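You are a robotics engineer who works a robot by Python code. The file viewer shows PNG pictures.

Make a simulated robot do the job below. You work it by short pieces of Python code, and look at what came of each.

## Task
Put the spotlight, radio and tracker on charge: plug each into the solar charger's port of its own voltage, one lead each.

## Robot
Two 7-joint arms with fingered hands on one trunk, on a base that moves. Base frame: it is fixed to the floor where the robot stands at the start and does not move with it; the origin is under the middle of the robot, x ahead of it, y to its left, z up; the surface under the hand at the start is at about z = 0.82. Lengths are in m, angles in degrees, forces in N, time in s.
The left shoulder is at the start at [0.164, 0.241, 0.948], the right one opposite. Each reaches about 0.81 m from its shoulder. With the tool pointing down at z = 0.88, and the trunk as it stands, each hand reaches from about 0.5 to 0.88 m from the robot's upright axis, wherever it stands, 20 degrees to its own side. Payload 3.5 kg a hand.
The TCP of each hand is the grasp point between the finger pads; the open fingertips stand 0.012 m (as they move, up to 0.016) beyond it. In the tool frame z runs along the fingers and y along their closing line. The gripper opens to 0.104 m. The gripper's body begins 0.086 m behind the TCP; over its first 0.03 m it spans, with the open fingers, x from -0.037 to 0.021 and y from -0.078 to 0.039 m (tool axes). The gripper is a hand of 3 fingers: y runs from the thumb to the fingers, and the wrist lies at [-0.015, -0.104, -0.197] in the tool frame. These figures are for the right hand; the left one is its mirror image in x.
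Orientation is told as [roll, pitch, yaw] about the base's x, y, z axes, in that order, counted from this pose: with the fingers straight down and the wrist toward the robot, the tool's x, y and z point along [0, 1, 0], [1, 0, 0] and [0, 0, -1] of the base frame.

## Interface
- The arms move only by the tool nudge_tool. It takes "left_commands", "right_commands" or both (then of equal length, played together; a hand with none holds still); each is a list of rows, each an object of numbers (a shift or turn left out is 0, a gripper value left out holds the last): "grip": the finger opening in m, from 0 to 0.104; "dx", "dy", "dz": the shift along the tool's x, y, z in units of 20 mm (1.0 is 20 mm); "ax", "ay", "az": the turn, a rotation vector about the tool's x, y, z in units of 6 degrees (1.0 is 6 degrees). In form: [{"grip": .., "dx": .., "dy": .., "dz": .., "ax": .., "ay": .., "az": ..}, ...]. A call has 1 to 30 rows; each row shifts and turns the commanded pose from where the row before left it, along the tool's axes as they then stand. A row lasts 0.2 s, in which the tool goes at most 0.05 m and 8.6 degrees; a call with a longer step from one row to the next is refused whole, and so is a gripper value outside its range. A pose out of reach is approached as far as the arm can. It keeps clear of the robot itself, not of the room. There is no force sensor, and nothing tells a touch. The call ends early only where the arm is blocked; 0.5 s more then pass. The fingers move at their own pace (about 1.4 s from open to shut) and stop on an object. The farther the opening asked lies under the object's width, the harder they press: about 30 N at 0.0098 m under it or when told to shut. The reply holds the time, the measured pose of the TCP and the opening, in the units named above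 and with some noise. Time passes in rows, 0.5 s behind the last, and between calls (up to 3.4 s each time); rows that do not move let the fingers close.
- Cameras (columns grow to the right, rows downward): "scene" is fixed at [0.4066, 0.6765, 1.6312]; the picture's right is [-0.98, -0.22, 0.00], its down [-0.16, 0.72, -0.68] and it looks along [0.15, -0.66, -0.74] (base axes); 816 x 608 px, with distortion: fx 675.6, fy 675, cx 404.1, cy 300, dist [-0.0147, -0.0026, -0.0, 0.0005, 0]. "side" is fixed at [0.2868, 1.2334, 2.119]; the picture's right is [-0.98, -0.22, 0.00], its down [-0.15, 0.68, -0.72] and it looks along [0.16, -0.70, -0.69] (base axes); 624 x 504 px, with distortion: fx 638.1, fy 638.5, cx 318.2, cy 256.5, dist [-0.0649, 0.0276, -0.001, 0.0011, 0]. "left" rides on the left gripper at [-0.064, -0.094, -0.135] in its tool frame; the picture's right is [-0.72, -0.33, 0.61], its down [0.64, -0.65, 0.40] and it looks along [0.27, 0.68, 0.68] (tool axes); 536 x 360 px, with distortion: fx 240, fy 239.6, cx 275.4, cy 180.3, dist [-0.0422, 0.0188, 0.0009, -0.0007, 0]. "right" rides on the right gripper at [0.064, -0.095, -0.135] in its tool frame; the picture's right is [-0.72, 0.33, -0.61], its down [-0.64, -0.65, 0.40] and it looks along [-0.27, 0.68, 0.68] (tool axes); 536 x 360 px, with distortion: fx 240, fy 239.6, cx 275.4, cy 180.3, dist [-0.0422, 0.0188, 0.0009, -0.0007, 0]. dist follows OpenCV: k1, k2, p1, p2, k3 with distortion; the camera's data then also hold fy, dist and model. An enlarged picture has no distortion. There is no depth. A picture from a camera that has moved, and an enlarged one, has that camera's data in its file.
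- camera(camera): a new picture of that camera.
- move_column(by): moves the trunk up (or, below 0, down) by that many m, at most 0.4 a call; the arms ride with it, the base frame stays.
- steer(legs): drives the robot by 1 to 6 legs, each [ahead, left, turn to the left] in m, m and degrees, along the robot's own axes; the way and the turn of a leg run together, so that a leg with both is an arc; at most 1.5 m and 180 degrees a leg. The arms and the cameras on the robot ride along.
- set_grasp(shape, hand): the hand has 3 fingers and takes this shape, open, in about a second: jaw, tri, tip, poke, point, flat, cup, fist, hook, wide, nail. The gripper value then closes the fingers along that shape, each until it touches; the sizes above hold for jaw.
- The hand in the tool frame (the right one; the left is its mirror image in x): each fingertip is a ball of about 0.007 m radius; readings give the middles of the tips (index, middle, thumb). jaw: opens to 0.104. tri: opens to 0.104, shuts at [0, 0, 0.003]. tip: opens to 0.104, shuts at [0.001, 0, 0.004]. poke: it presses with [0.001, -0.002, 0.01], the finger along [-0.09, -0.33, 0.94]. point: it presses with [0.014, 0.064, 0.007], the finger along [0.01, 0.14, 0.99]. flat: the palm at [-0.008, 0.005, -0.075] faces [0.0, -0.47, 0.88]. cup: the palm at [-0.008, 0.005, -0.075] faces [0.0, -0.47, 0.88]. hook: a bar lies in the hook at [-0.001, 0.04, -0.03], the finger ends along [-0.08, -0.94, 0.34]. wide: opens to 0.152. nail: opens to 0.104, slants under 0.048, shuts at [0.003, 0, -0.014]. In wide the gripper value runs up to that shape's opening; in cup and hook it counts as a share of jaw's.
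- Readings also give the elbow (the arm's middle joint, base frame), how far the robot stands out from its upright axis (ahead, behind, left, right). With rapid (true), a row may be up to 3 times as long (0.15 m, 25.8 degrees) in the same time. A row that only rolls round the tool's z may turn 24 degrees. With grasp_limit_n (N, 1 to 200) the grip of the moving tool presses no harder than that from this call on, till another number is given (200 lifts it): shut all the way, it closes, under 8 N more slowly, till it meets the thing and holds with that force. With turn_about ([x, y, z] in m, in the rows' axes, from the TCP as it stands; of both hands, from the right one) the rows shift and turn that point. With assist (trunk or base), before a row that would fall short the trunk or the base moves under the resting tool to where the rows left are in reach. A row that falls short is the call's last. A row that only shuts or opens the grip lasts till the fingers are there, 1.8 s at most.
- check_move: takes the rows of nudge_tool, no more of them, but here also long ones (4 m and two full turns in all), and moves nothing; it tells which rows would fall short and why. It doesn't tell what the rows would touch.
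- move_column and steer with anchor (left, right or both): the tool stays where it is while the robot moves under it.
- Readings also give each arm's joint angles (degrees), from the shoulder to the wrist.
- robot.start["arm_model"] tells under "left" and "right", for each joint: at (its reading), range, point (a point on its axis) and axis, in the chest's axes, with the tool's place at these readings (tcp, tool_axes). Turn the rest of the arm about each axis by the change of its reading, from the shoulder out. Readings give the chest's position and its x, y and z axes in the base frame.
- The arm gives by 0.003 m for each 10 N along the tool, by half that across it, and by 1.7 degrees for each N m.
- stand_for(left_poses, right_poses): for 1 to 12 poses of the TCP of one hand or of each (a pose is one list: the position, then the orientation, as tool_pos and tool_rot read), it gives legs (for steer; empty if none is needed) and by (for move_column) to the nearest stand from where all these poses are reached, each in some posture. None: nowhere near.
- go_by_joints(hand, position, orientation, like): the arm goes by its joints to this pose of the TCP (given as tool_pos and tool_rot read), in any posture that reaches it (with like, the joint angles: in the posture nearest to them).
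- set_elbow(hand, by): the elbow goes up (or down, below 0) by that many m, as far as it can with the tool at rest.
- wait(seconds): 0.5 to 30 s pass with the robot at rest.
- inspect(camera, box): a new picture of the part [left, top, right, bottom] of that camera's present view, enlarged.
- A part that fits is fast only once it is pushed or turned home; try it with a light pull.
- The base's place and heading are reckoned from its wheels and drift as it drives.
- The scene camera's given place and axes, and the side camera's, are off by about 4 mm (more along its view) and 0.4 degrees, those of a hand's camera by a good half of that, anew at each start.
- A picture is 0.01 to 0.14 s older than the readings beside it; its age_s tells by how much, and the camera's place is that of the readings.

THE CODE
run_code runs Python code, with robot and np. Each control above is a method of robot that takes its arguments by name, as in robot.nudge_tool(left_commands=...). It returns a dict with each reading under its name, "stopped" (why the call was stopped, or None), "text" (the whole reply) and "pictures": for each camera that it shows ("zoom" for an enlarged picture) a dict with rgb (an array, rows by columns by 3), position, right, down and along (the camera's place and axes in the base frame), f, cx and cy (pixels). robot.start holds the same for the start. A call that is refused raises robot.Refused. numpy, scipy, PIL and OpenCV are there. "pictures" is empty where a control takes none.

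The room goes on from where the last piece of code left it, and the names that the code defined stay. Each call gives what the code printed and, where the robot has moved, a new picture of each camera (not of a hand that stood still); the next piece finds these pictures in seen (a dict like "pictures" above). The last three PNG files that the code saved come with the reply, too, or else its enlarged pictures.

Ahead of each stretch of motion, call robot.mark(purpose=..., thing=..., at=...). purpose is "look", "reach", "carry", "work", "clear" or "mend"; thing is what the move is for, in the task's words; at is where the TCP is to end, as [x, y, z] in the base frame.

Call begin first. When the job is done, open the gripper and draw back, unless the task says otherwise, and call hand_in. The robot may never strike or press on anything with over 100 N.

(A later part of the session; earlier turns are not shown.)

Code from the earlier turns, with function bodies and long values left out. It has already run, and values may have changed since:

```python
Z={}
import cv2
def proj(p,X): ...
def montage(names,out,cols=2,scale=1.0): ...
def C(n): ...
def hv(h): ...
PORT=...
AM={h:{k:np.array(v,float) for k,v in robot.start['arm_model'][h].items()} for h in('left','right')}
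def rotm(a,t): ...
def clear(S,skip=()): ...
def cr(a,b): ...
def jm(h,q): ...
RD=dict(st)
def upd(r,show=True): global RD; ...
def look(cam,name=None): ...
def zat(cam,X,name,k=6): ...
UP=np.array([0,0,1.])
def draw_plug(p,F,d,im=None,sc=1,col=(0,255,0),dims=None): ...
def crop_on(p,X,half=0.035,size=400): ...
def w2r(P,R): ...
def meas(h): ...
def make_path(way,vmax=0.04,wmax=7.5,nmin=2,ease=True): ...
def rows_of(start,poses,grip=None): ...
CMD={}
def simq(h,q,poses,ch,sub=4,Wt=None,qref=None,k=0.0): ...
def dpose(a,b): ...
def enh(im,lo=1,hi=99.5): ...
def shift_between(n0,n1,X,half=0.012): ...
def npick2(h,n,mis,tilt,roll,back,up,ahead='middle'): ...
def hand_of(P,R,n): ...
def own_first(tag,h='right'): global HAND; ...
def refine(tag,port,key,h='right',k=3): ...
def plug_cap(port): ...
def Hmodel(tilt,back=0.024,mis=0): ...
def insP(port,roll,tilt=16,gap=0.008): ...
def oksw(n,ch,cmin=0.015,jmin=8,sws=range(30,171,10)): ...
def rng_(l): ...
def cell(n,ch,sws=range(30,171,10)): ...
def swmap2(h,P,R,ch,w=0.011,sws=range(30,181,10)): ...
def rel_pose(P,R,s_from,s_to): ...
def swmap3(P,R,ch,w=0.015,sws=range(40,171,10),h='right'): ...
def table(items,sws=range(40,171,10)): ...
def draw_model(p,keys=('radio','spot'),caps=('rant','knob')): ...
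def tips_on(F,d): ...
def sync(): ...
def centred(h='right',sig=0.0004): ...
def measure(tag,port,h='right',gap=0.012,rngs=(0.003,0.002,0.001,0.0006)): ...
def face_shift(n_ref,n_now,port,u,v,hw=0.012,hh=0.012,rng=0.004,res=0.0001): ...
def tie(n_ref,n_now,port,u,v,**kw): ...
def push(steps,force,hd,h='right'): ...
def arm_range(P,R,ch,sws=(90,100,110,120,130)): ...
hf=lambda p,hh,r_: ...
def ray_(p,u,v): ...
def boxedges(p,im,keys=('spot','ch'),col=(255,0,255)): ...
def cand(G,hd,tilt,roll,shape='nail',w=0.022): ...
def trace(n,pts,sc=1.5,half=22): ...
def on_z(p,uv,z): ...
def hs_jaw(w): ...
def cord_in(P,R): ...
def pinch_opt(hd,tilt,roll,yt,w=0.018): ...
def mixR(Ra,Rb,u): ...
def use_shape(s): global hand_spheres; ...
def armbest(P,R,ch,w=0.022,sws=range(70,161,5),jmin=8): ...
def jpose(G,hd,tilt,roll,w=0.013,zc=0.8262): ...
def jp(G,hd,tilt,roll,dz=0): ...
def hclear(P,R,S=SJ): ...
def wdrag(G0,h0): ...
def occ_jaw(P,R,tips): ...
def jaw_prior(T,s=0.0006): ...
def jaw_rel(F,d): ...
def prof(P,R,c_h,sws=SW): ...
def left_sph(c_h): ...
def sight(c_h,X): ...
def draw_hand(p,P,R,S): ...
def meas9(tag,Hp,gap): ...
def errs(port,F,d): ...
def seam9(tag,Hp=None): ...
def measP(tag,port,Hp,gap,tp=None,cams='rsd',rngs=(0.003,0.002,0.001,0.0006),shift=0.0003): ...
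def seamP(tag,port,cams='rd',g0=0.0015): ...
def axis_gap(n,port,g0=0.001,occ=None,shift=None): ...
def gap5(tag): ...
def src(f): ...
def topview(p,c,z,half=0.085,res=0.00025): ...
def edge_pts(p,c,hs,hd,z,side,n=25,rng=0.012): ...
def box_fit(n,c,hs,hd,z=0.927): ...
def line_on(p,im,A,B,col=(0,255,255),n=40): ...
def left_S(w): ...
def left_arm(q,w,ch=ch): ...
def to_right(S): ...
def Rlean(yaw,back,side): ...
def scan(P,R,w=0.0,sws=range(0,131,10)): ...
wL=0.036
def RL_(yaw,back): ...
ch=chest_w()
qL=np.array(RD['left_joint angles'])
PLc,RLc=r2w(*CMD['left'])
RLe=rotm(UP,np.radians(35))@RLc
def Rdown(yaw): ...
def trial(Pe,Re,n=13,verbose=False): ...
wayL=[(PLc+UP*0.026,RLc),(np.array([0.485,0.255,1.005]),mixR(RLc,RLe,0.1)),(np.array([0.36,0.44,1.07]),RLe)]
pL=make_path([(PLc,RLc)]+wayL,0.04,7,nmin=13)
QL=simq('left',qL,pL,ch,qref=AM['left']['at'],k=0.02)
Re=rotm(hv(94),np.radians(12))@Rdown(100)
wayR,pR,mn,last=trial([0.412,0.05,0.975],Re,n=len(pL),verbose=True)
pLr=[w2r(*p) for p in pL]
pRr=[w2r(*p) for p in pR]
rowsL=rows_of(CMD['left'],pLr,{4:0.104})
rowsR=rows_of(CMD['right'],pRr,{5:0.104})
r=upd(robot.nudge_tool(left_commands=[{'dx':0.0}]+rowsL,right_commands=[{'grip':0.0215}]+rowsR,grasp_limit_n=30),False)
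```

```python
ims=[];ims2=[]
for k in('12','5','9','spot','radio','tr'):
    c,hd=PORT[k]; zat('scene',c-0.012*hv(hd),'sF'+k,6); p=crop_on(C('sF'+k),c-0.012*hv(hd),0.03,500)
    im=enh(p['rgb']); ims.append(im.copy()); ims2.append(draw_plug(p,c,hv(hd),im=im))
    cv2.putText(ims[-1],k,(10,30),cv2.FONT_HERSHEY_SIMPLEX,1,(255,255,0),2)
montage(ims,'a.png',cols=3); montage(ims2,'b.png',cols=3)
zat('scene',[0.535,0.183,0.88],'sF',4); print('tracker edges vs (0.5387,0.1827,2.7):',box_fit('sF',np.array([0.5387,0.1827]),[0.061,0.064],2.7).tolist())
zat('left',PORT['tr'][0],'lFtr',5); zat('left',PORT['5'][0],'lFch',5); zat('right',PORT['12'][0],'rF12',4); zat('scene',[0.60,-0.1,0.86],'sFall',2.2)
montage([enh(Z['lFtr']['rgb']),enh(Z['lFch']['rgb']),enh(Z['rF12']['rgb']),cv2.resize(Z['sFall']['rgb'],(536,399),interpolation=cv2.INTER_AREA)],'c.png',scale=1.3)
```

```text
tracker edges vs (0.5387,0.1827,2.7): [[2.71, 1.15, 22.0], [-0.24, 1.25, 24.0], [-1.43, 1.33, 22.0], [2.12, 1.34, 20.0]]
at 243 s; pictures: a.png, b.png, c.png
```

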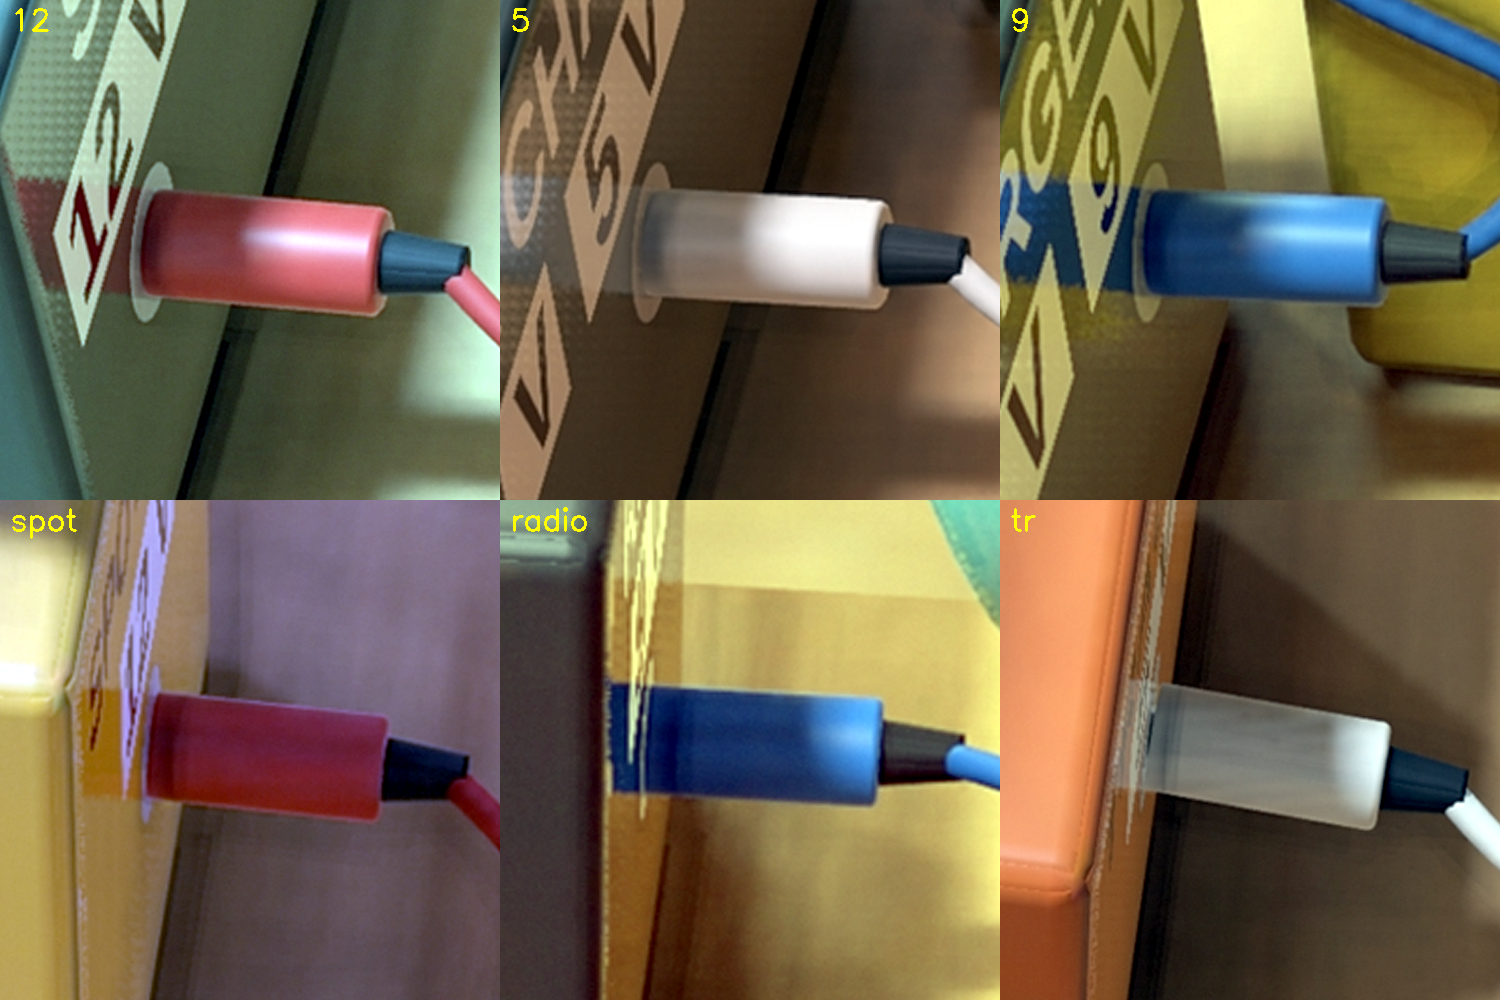

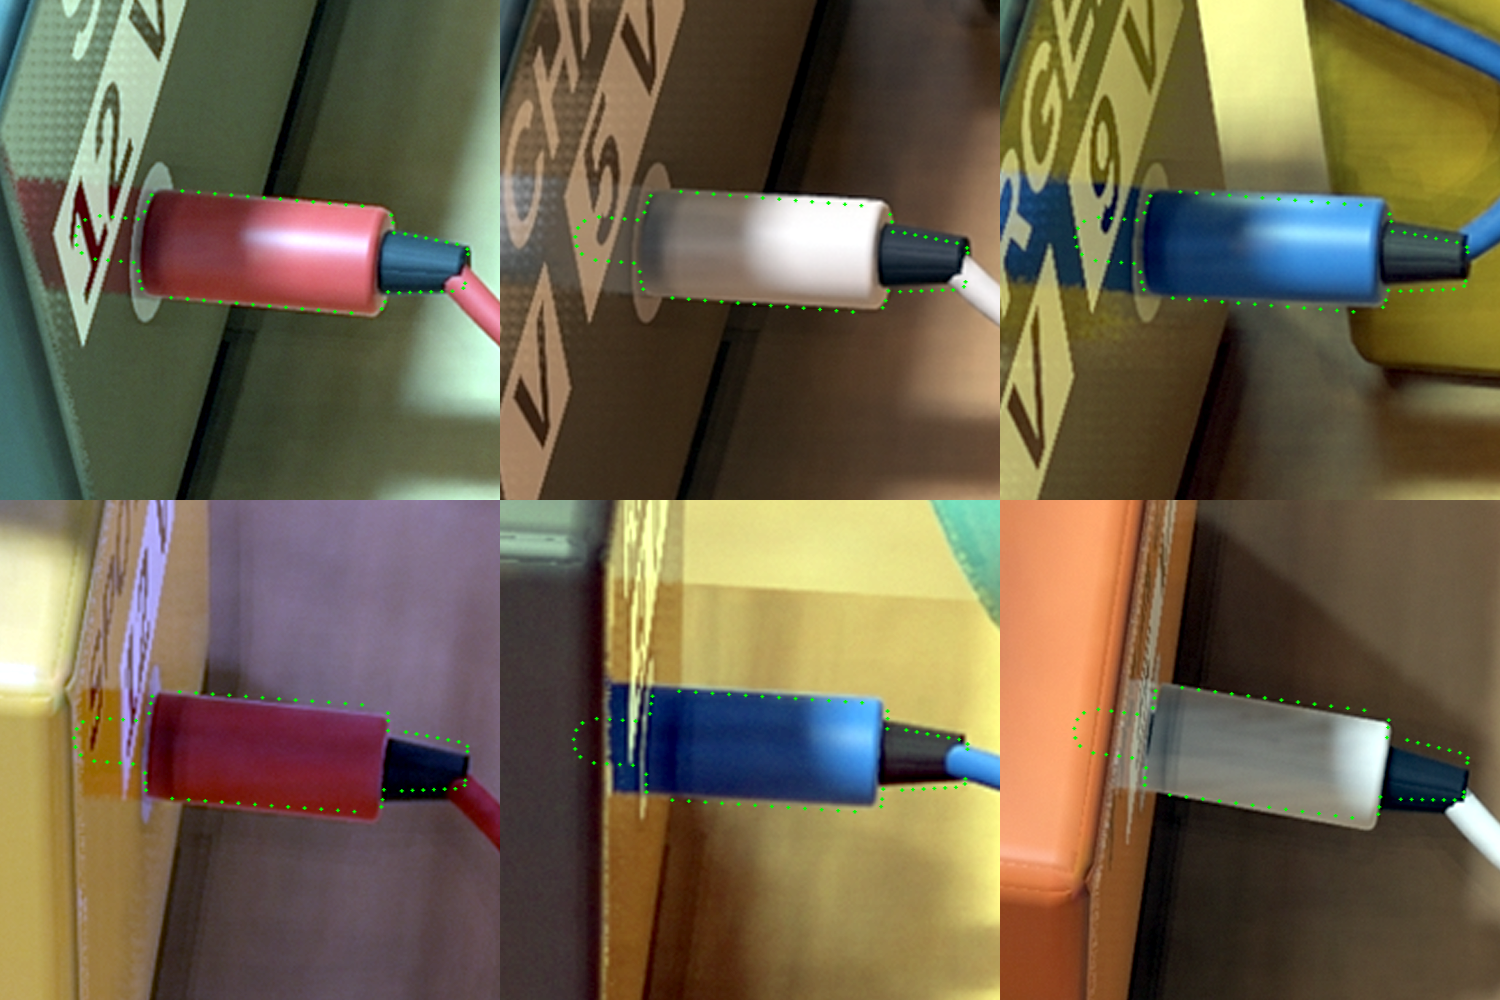

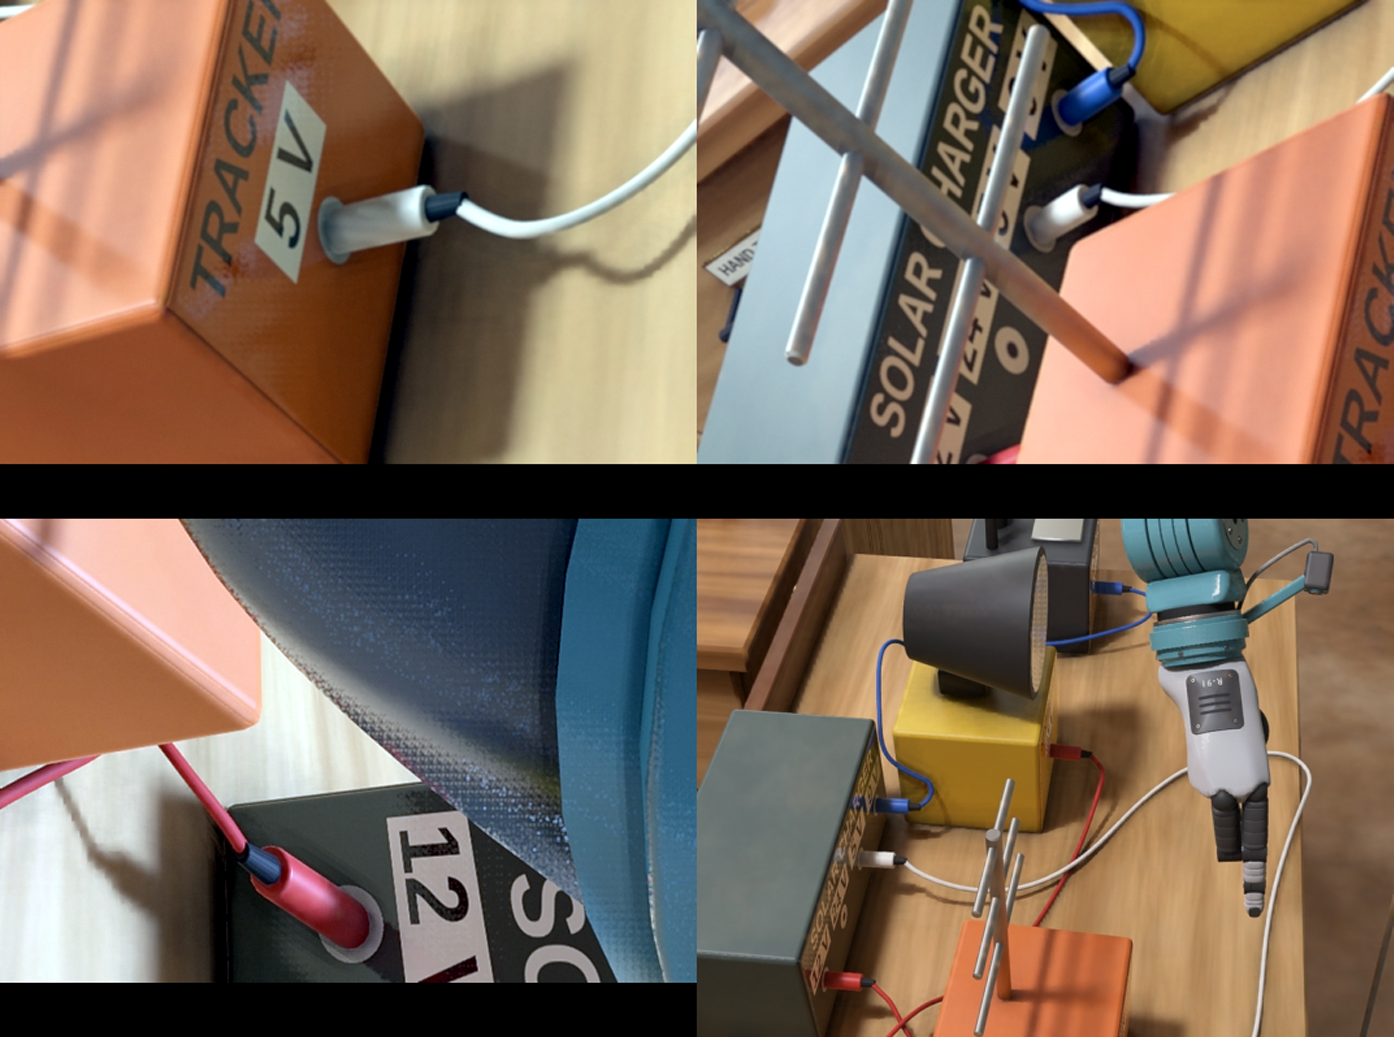

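```python
c,hd=PORT['tr']
for a,b in(('sz0','sF'),):
    for X,nm in(([0.5605,0.182,0.93],'mast foot'),([0.476,0.243,0.927],'front-left top'),([0.597,0.25,0.927],'rear-left top'),([0.555,0.257,0.99],'ant tip'),([0.677,0.146,0.861],'red plug')):
        print(nm,shift_between(a,b,np.array(X),0.008))
for a,b in(('dz3','dz4'),('dz4','dz5'),('dz5','dz6'),('dz0','dz6')):
    print(a,b,shift_between(a,b,np.array([0.476,0.243,0.83]),0.008),shift_between(a,b,np.array([0.597,0.25,0.927]),0.008))
ims=[]
for i in range(3):
    zat('scene',c-0.012*hv(hd),'sG%d'%i,6); ims.append(crop_on(C('sG%d'%i),c-0.003*hv(hd),0.014,700)['rgb'].astype(np.float32))
m=enh(np.mean(ims,0).astype(np.uint8))
cr_,hr=PORT['radio']; m2=enh(crop_on(C('sFradio'),cr_-0.003*hv(hr),0.014,700)['rgb'])
zat('left',c,'lG',6); m3=enh(crop_on(C('lG'),c-0.003*hv(hd),0.02,700)['rgb'])
m4=enh(crop_on(C('sz1'),c-0.003*hv(hd),0.014,700)['rgb'])
montage([m,m4,m2,m3],'a.png')
```

```text
mast foot (array([-0.88, -0.24]), 1.0)
front-left top (array([-0.88, -0.32]), 0.97)
rear-left top (array([-0.48, -0.64]), 0.96)
ant tip (array([-0.8 , -0.24]), 0.99)
red plug (array([0., 0.]), 1.0)
dz3 dz4 (array([0., 0.]), 1.0) (array([0., 0.]), 1.0)
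dz4 dz5 (array([0., 0.]), 1.0) (array([0., 0.]), 1.0)
dz5 dz6 (array([0., 0.]), 1.0) (array([0., 0.]), 1.0)
dz0 dz6 (array([-0.4 , -0.08]), 0.99) (array([1.28, 0.32]), 0.41)
at 247 s; pictures: a.png
```

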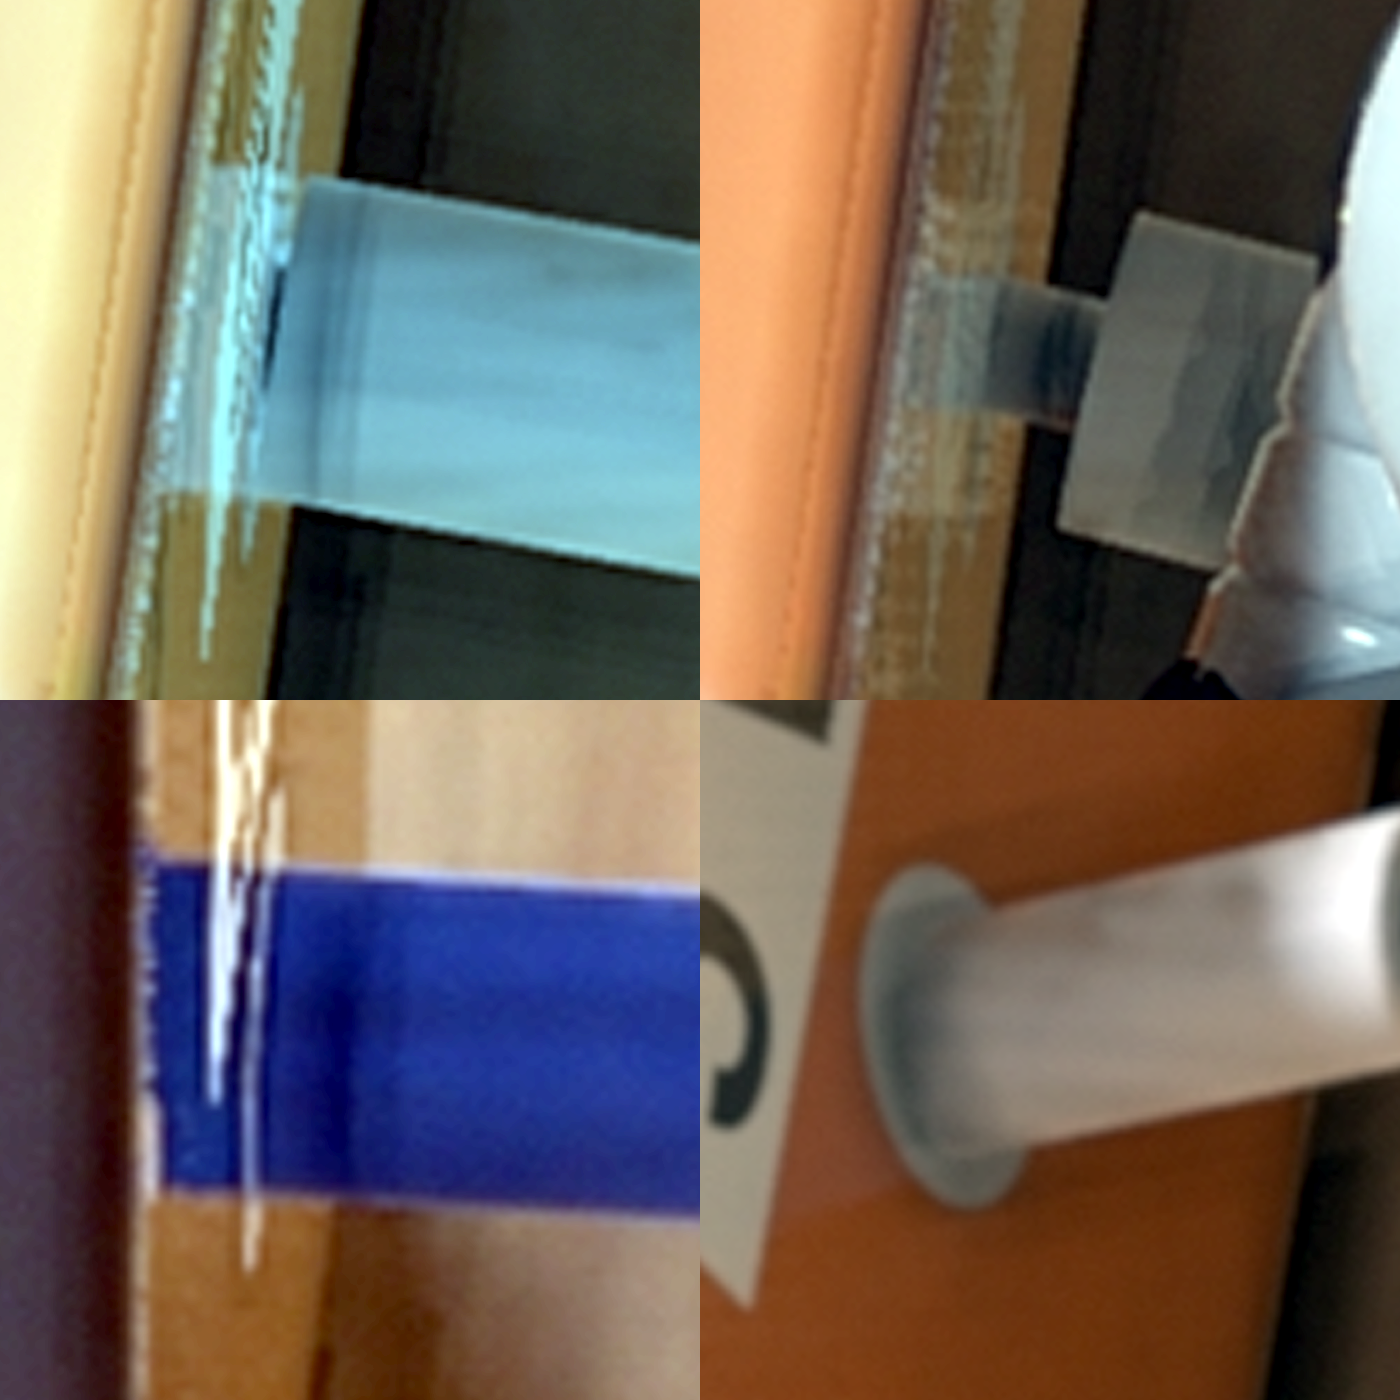

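```python
def axis_view(p,c,hd,res=0.00004):
    f=hv(hd); v=c-p['position']; v/=np.linalg.norm(v); 
    # cross direction lying in the face plane and square to the view ray
    u=cr(f,v); u/=np.linalg.norm(u)
    a=np.arange(0.003,-0.033,-res); b=np.arange(0.011,-0.011,-res)
    X=c+a[None,:,None]*f+b[:,None,None]*u
    uv=proj(p,X.reshape(-1,3)).astype(np.float32).reshape(len(b),len(a),2)
    return cv2.remap(p['rgb'],uv[...,0],uv[...,1],cv2.INTER_CUBIC),a,b
ims=[]
for k in('tr','radio','spot','5'):
    c,hd=PORT[k]; st=[]
    for i in range(3):
        zat('scene',c-0.012*hv(hd),'tmpv',6); im,a,b=axis_view(C('tmpv'),c,hd); st.append(im.astype(np.float32))
    im=enh(np.mean(st,0).astype(np.uint8))
    for mm in range(-2,33):
        x=int((0.003+mm/1000)/0.00004); cv2.line(im,(x,0),(x,22 if mm%5 else 40),(255,0,255),1); cv2.line(im,(x,im.shape[0]-(22 if mm%5 else 40)),(x,im.shape[0]),(255,0,255),1)
    cv2.putText(im,k,(300,90),cv2.FONT_HERSHEY_SIMPLEX,1,(255,255,0),2); ims.append(im)
    g=np.mean(st,0); 
    prof=g[(np.abs(b)>0.0072)&(np.abs(b)<0.0086)].mean(0)[:,2]; m=(a>-0.002); pk=a[m][cv2.GaussianBlur(prof[None].astype(np.float32),(0,0),3)[0][m].argmax()]
    pr=cv2.GaussianBlur(g[np.abs(b)<0.002].mean(0).sum(1)[None].astype(np.float32),(0,0),3)[0]; m=(a<-0.025)&(a>-0.031); rear=a[m][np.gradient(pr)[m].argmin()]
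    print(k,'ring at %.2f rear at %.2f  length %.2f'%(pk*1000,rear*1000,(pk-rear)*1000))
montage(ims,'a.png')
```

```text
tr ring at 1.60 rear at -28.16  length 29.76
radio ring at 0.56 rear at -27.48  length 28.04
spot ring at -0.00 rear at -28.16  length 28.16
5 ring at 0.88 rear at -26.84  length 27.72
at 257 s; pictures: a.png
```

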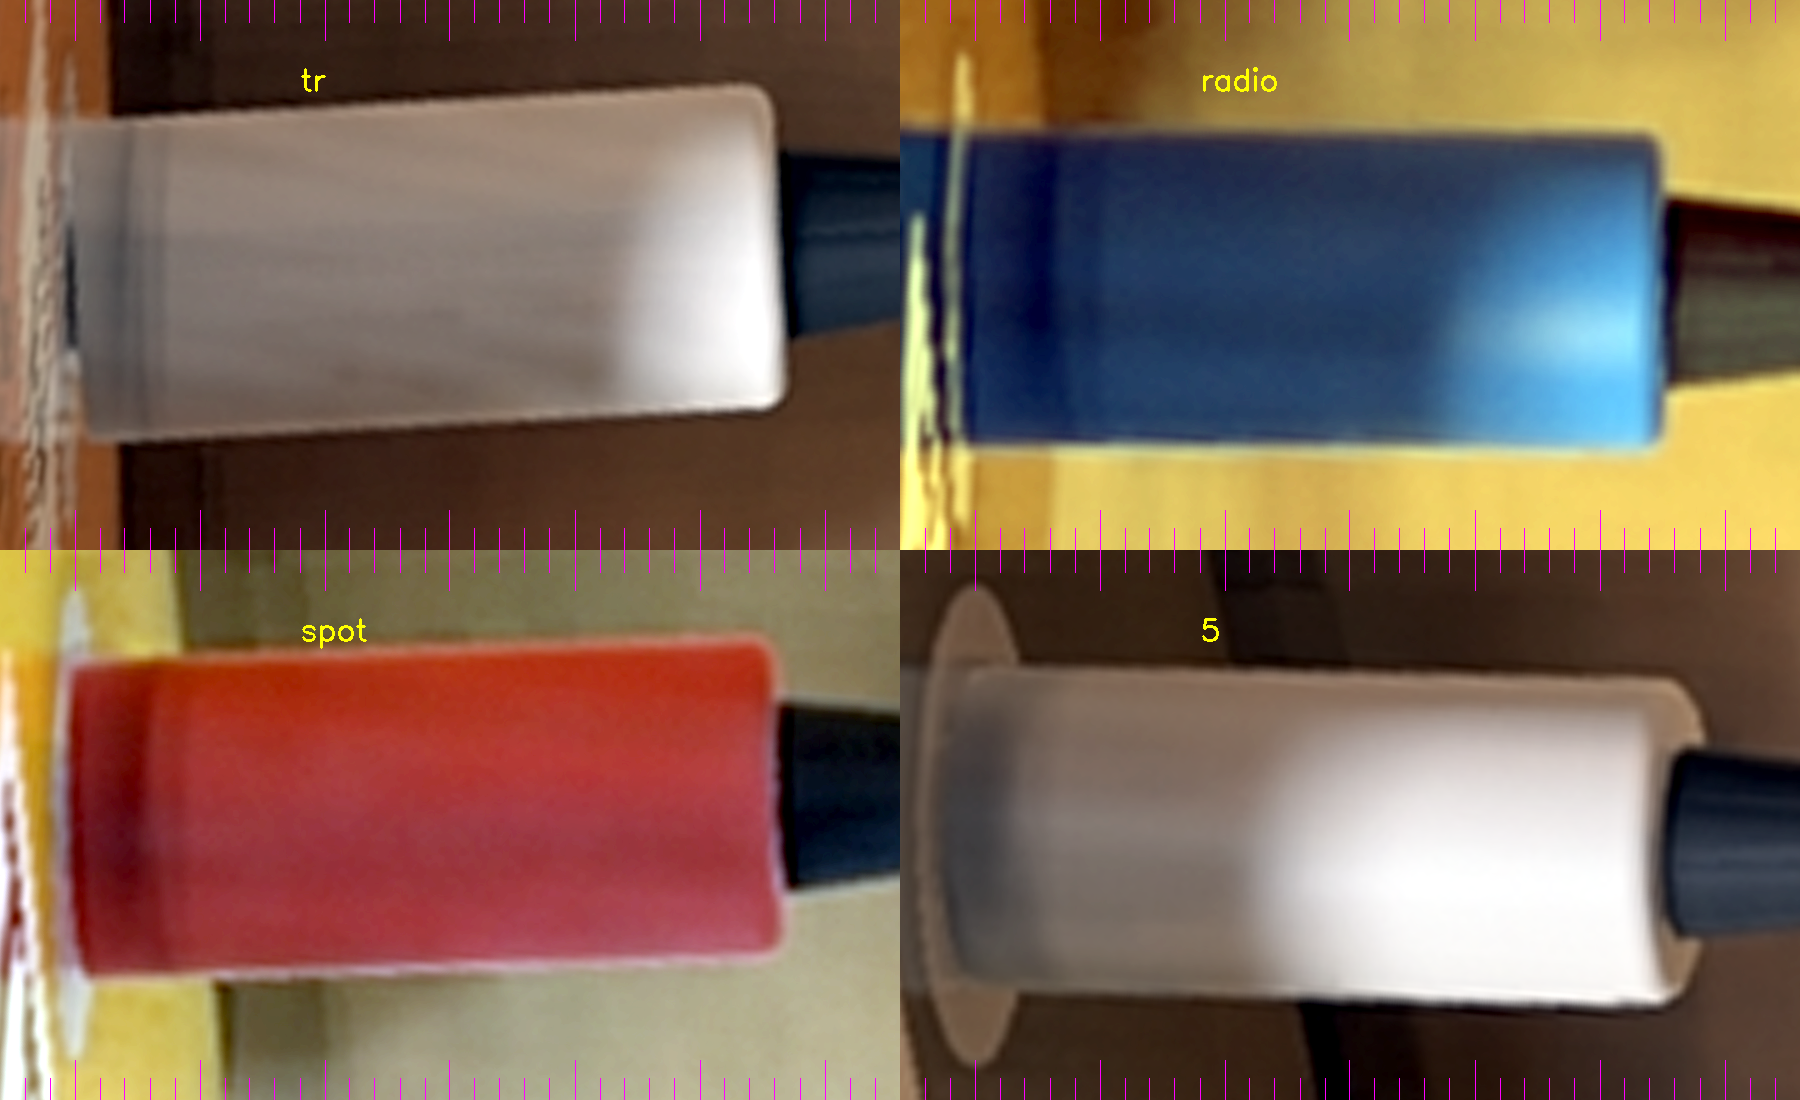

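Request:
hand_in()

```text
Handed in.
```

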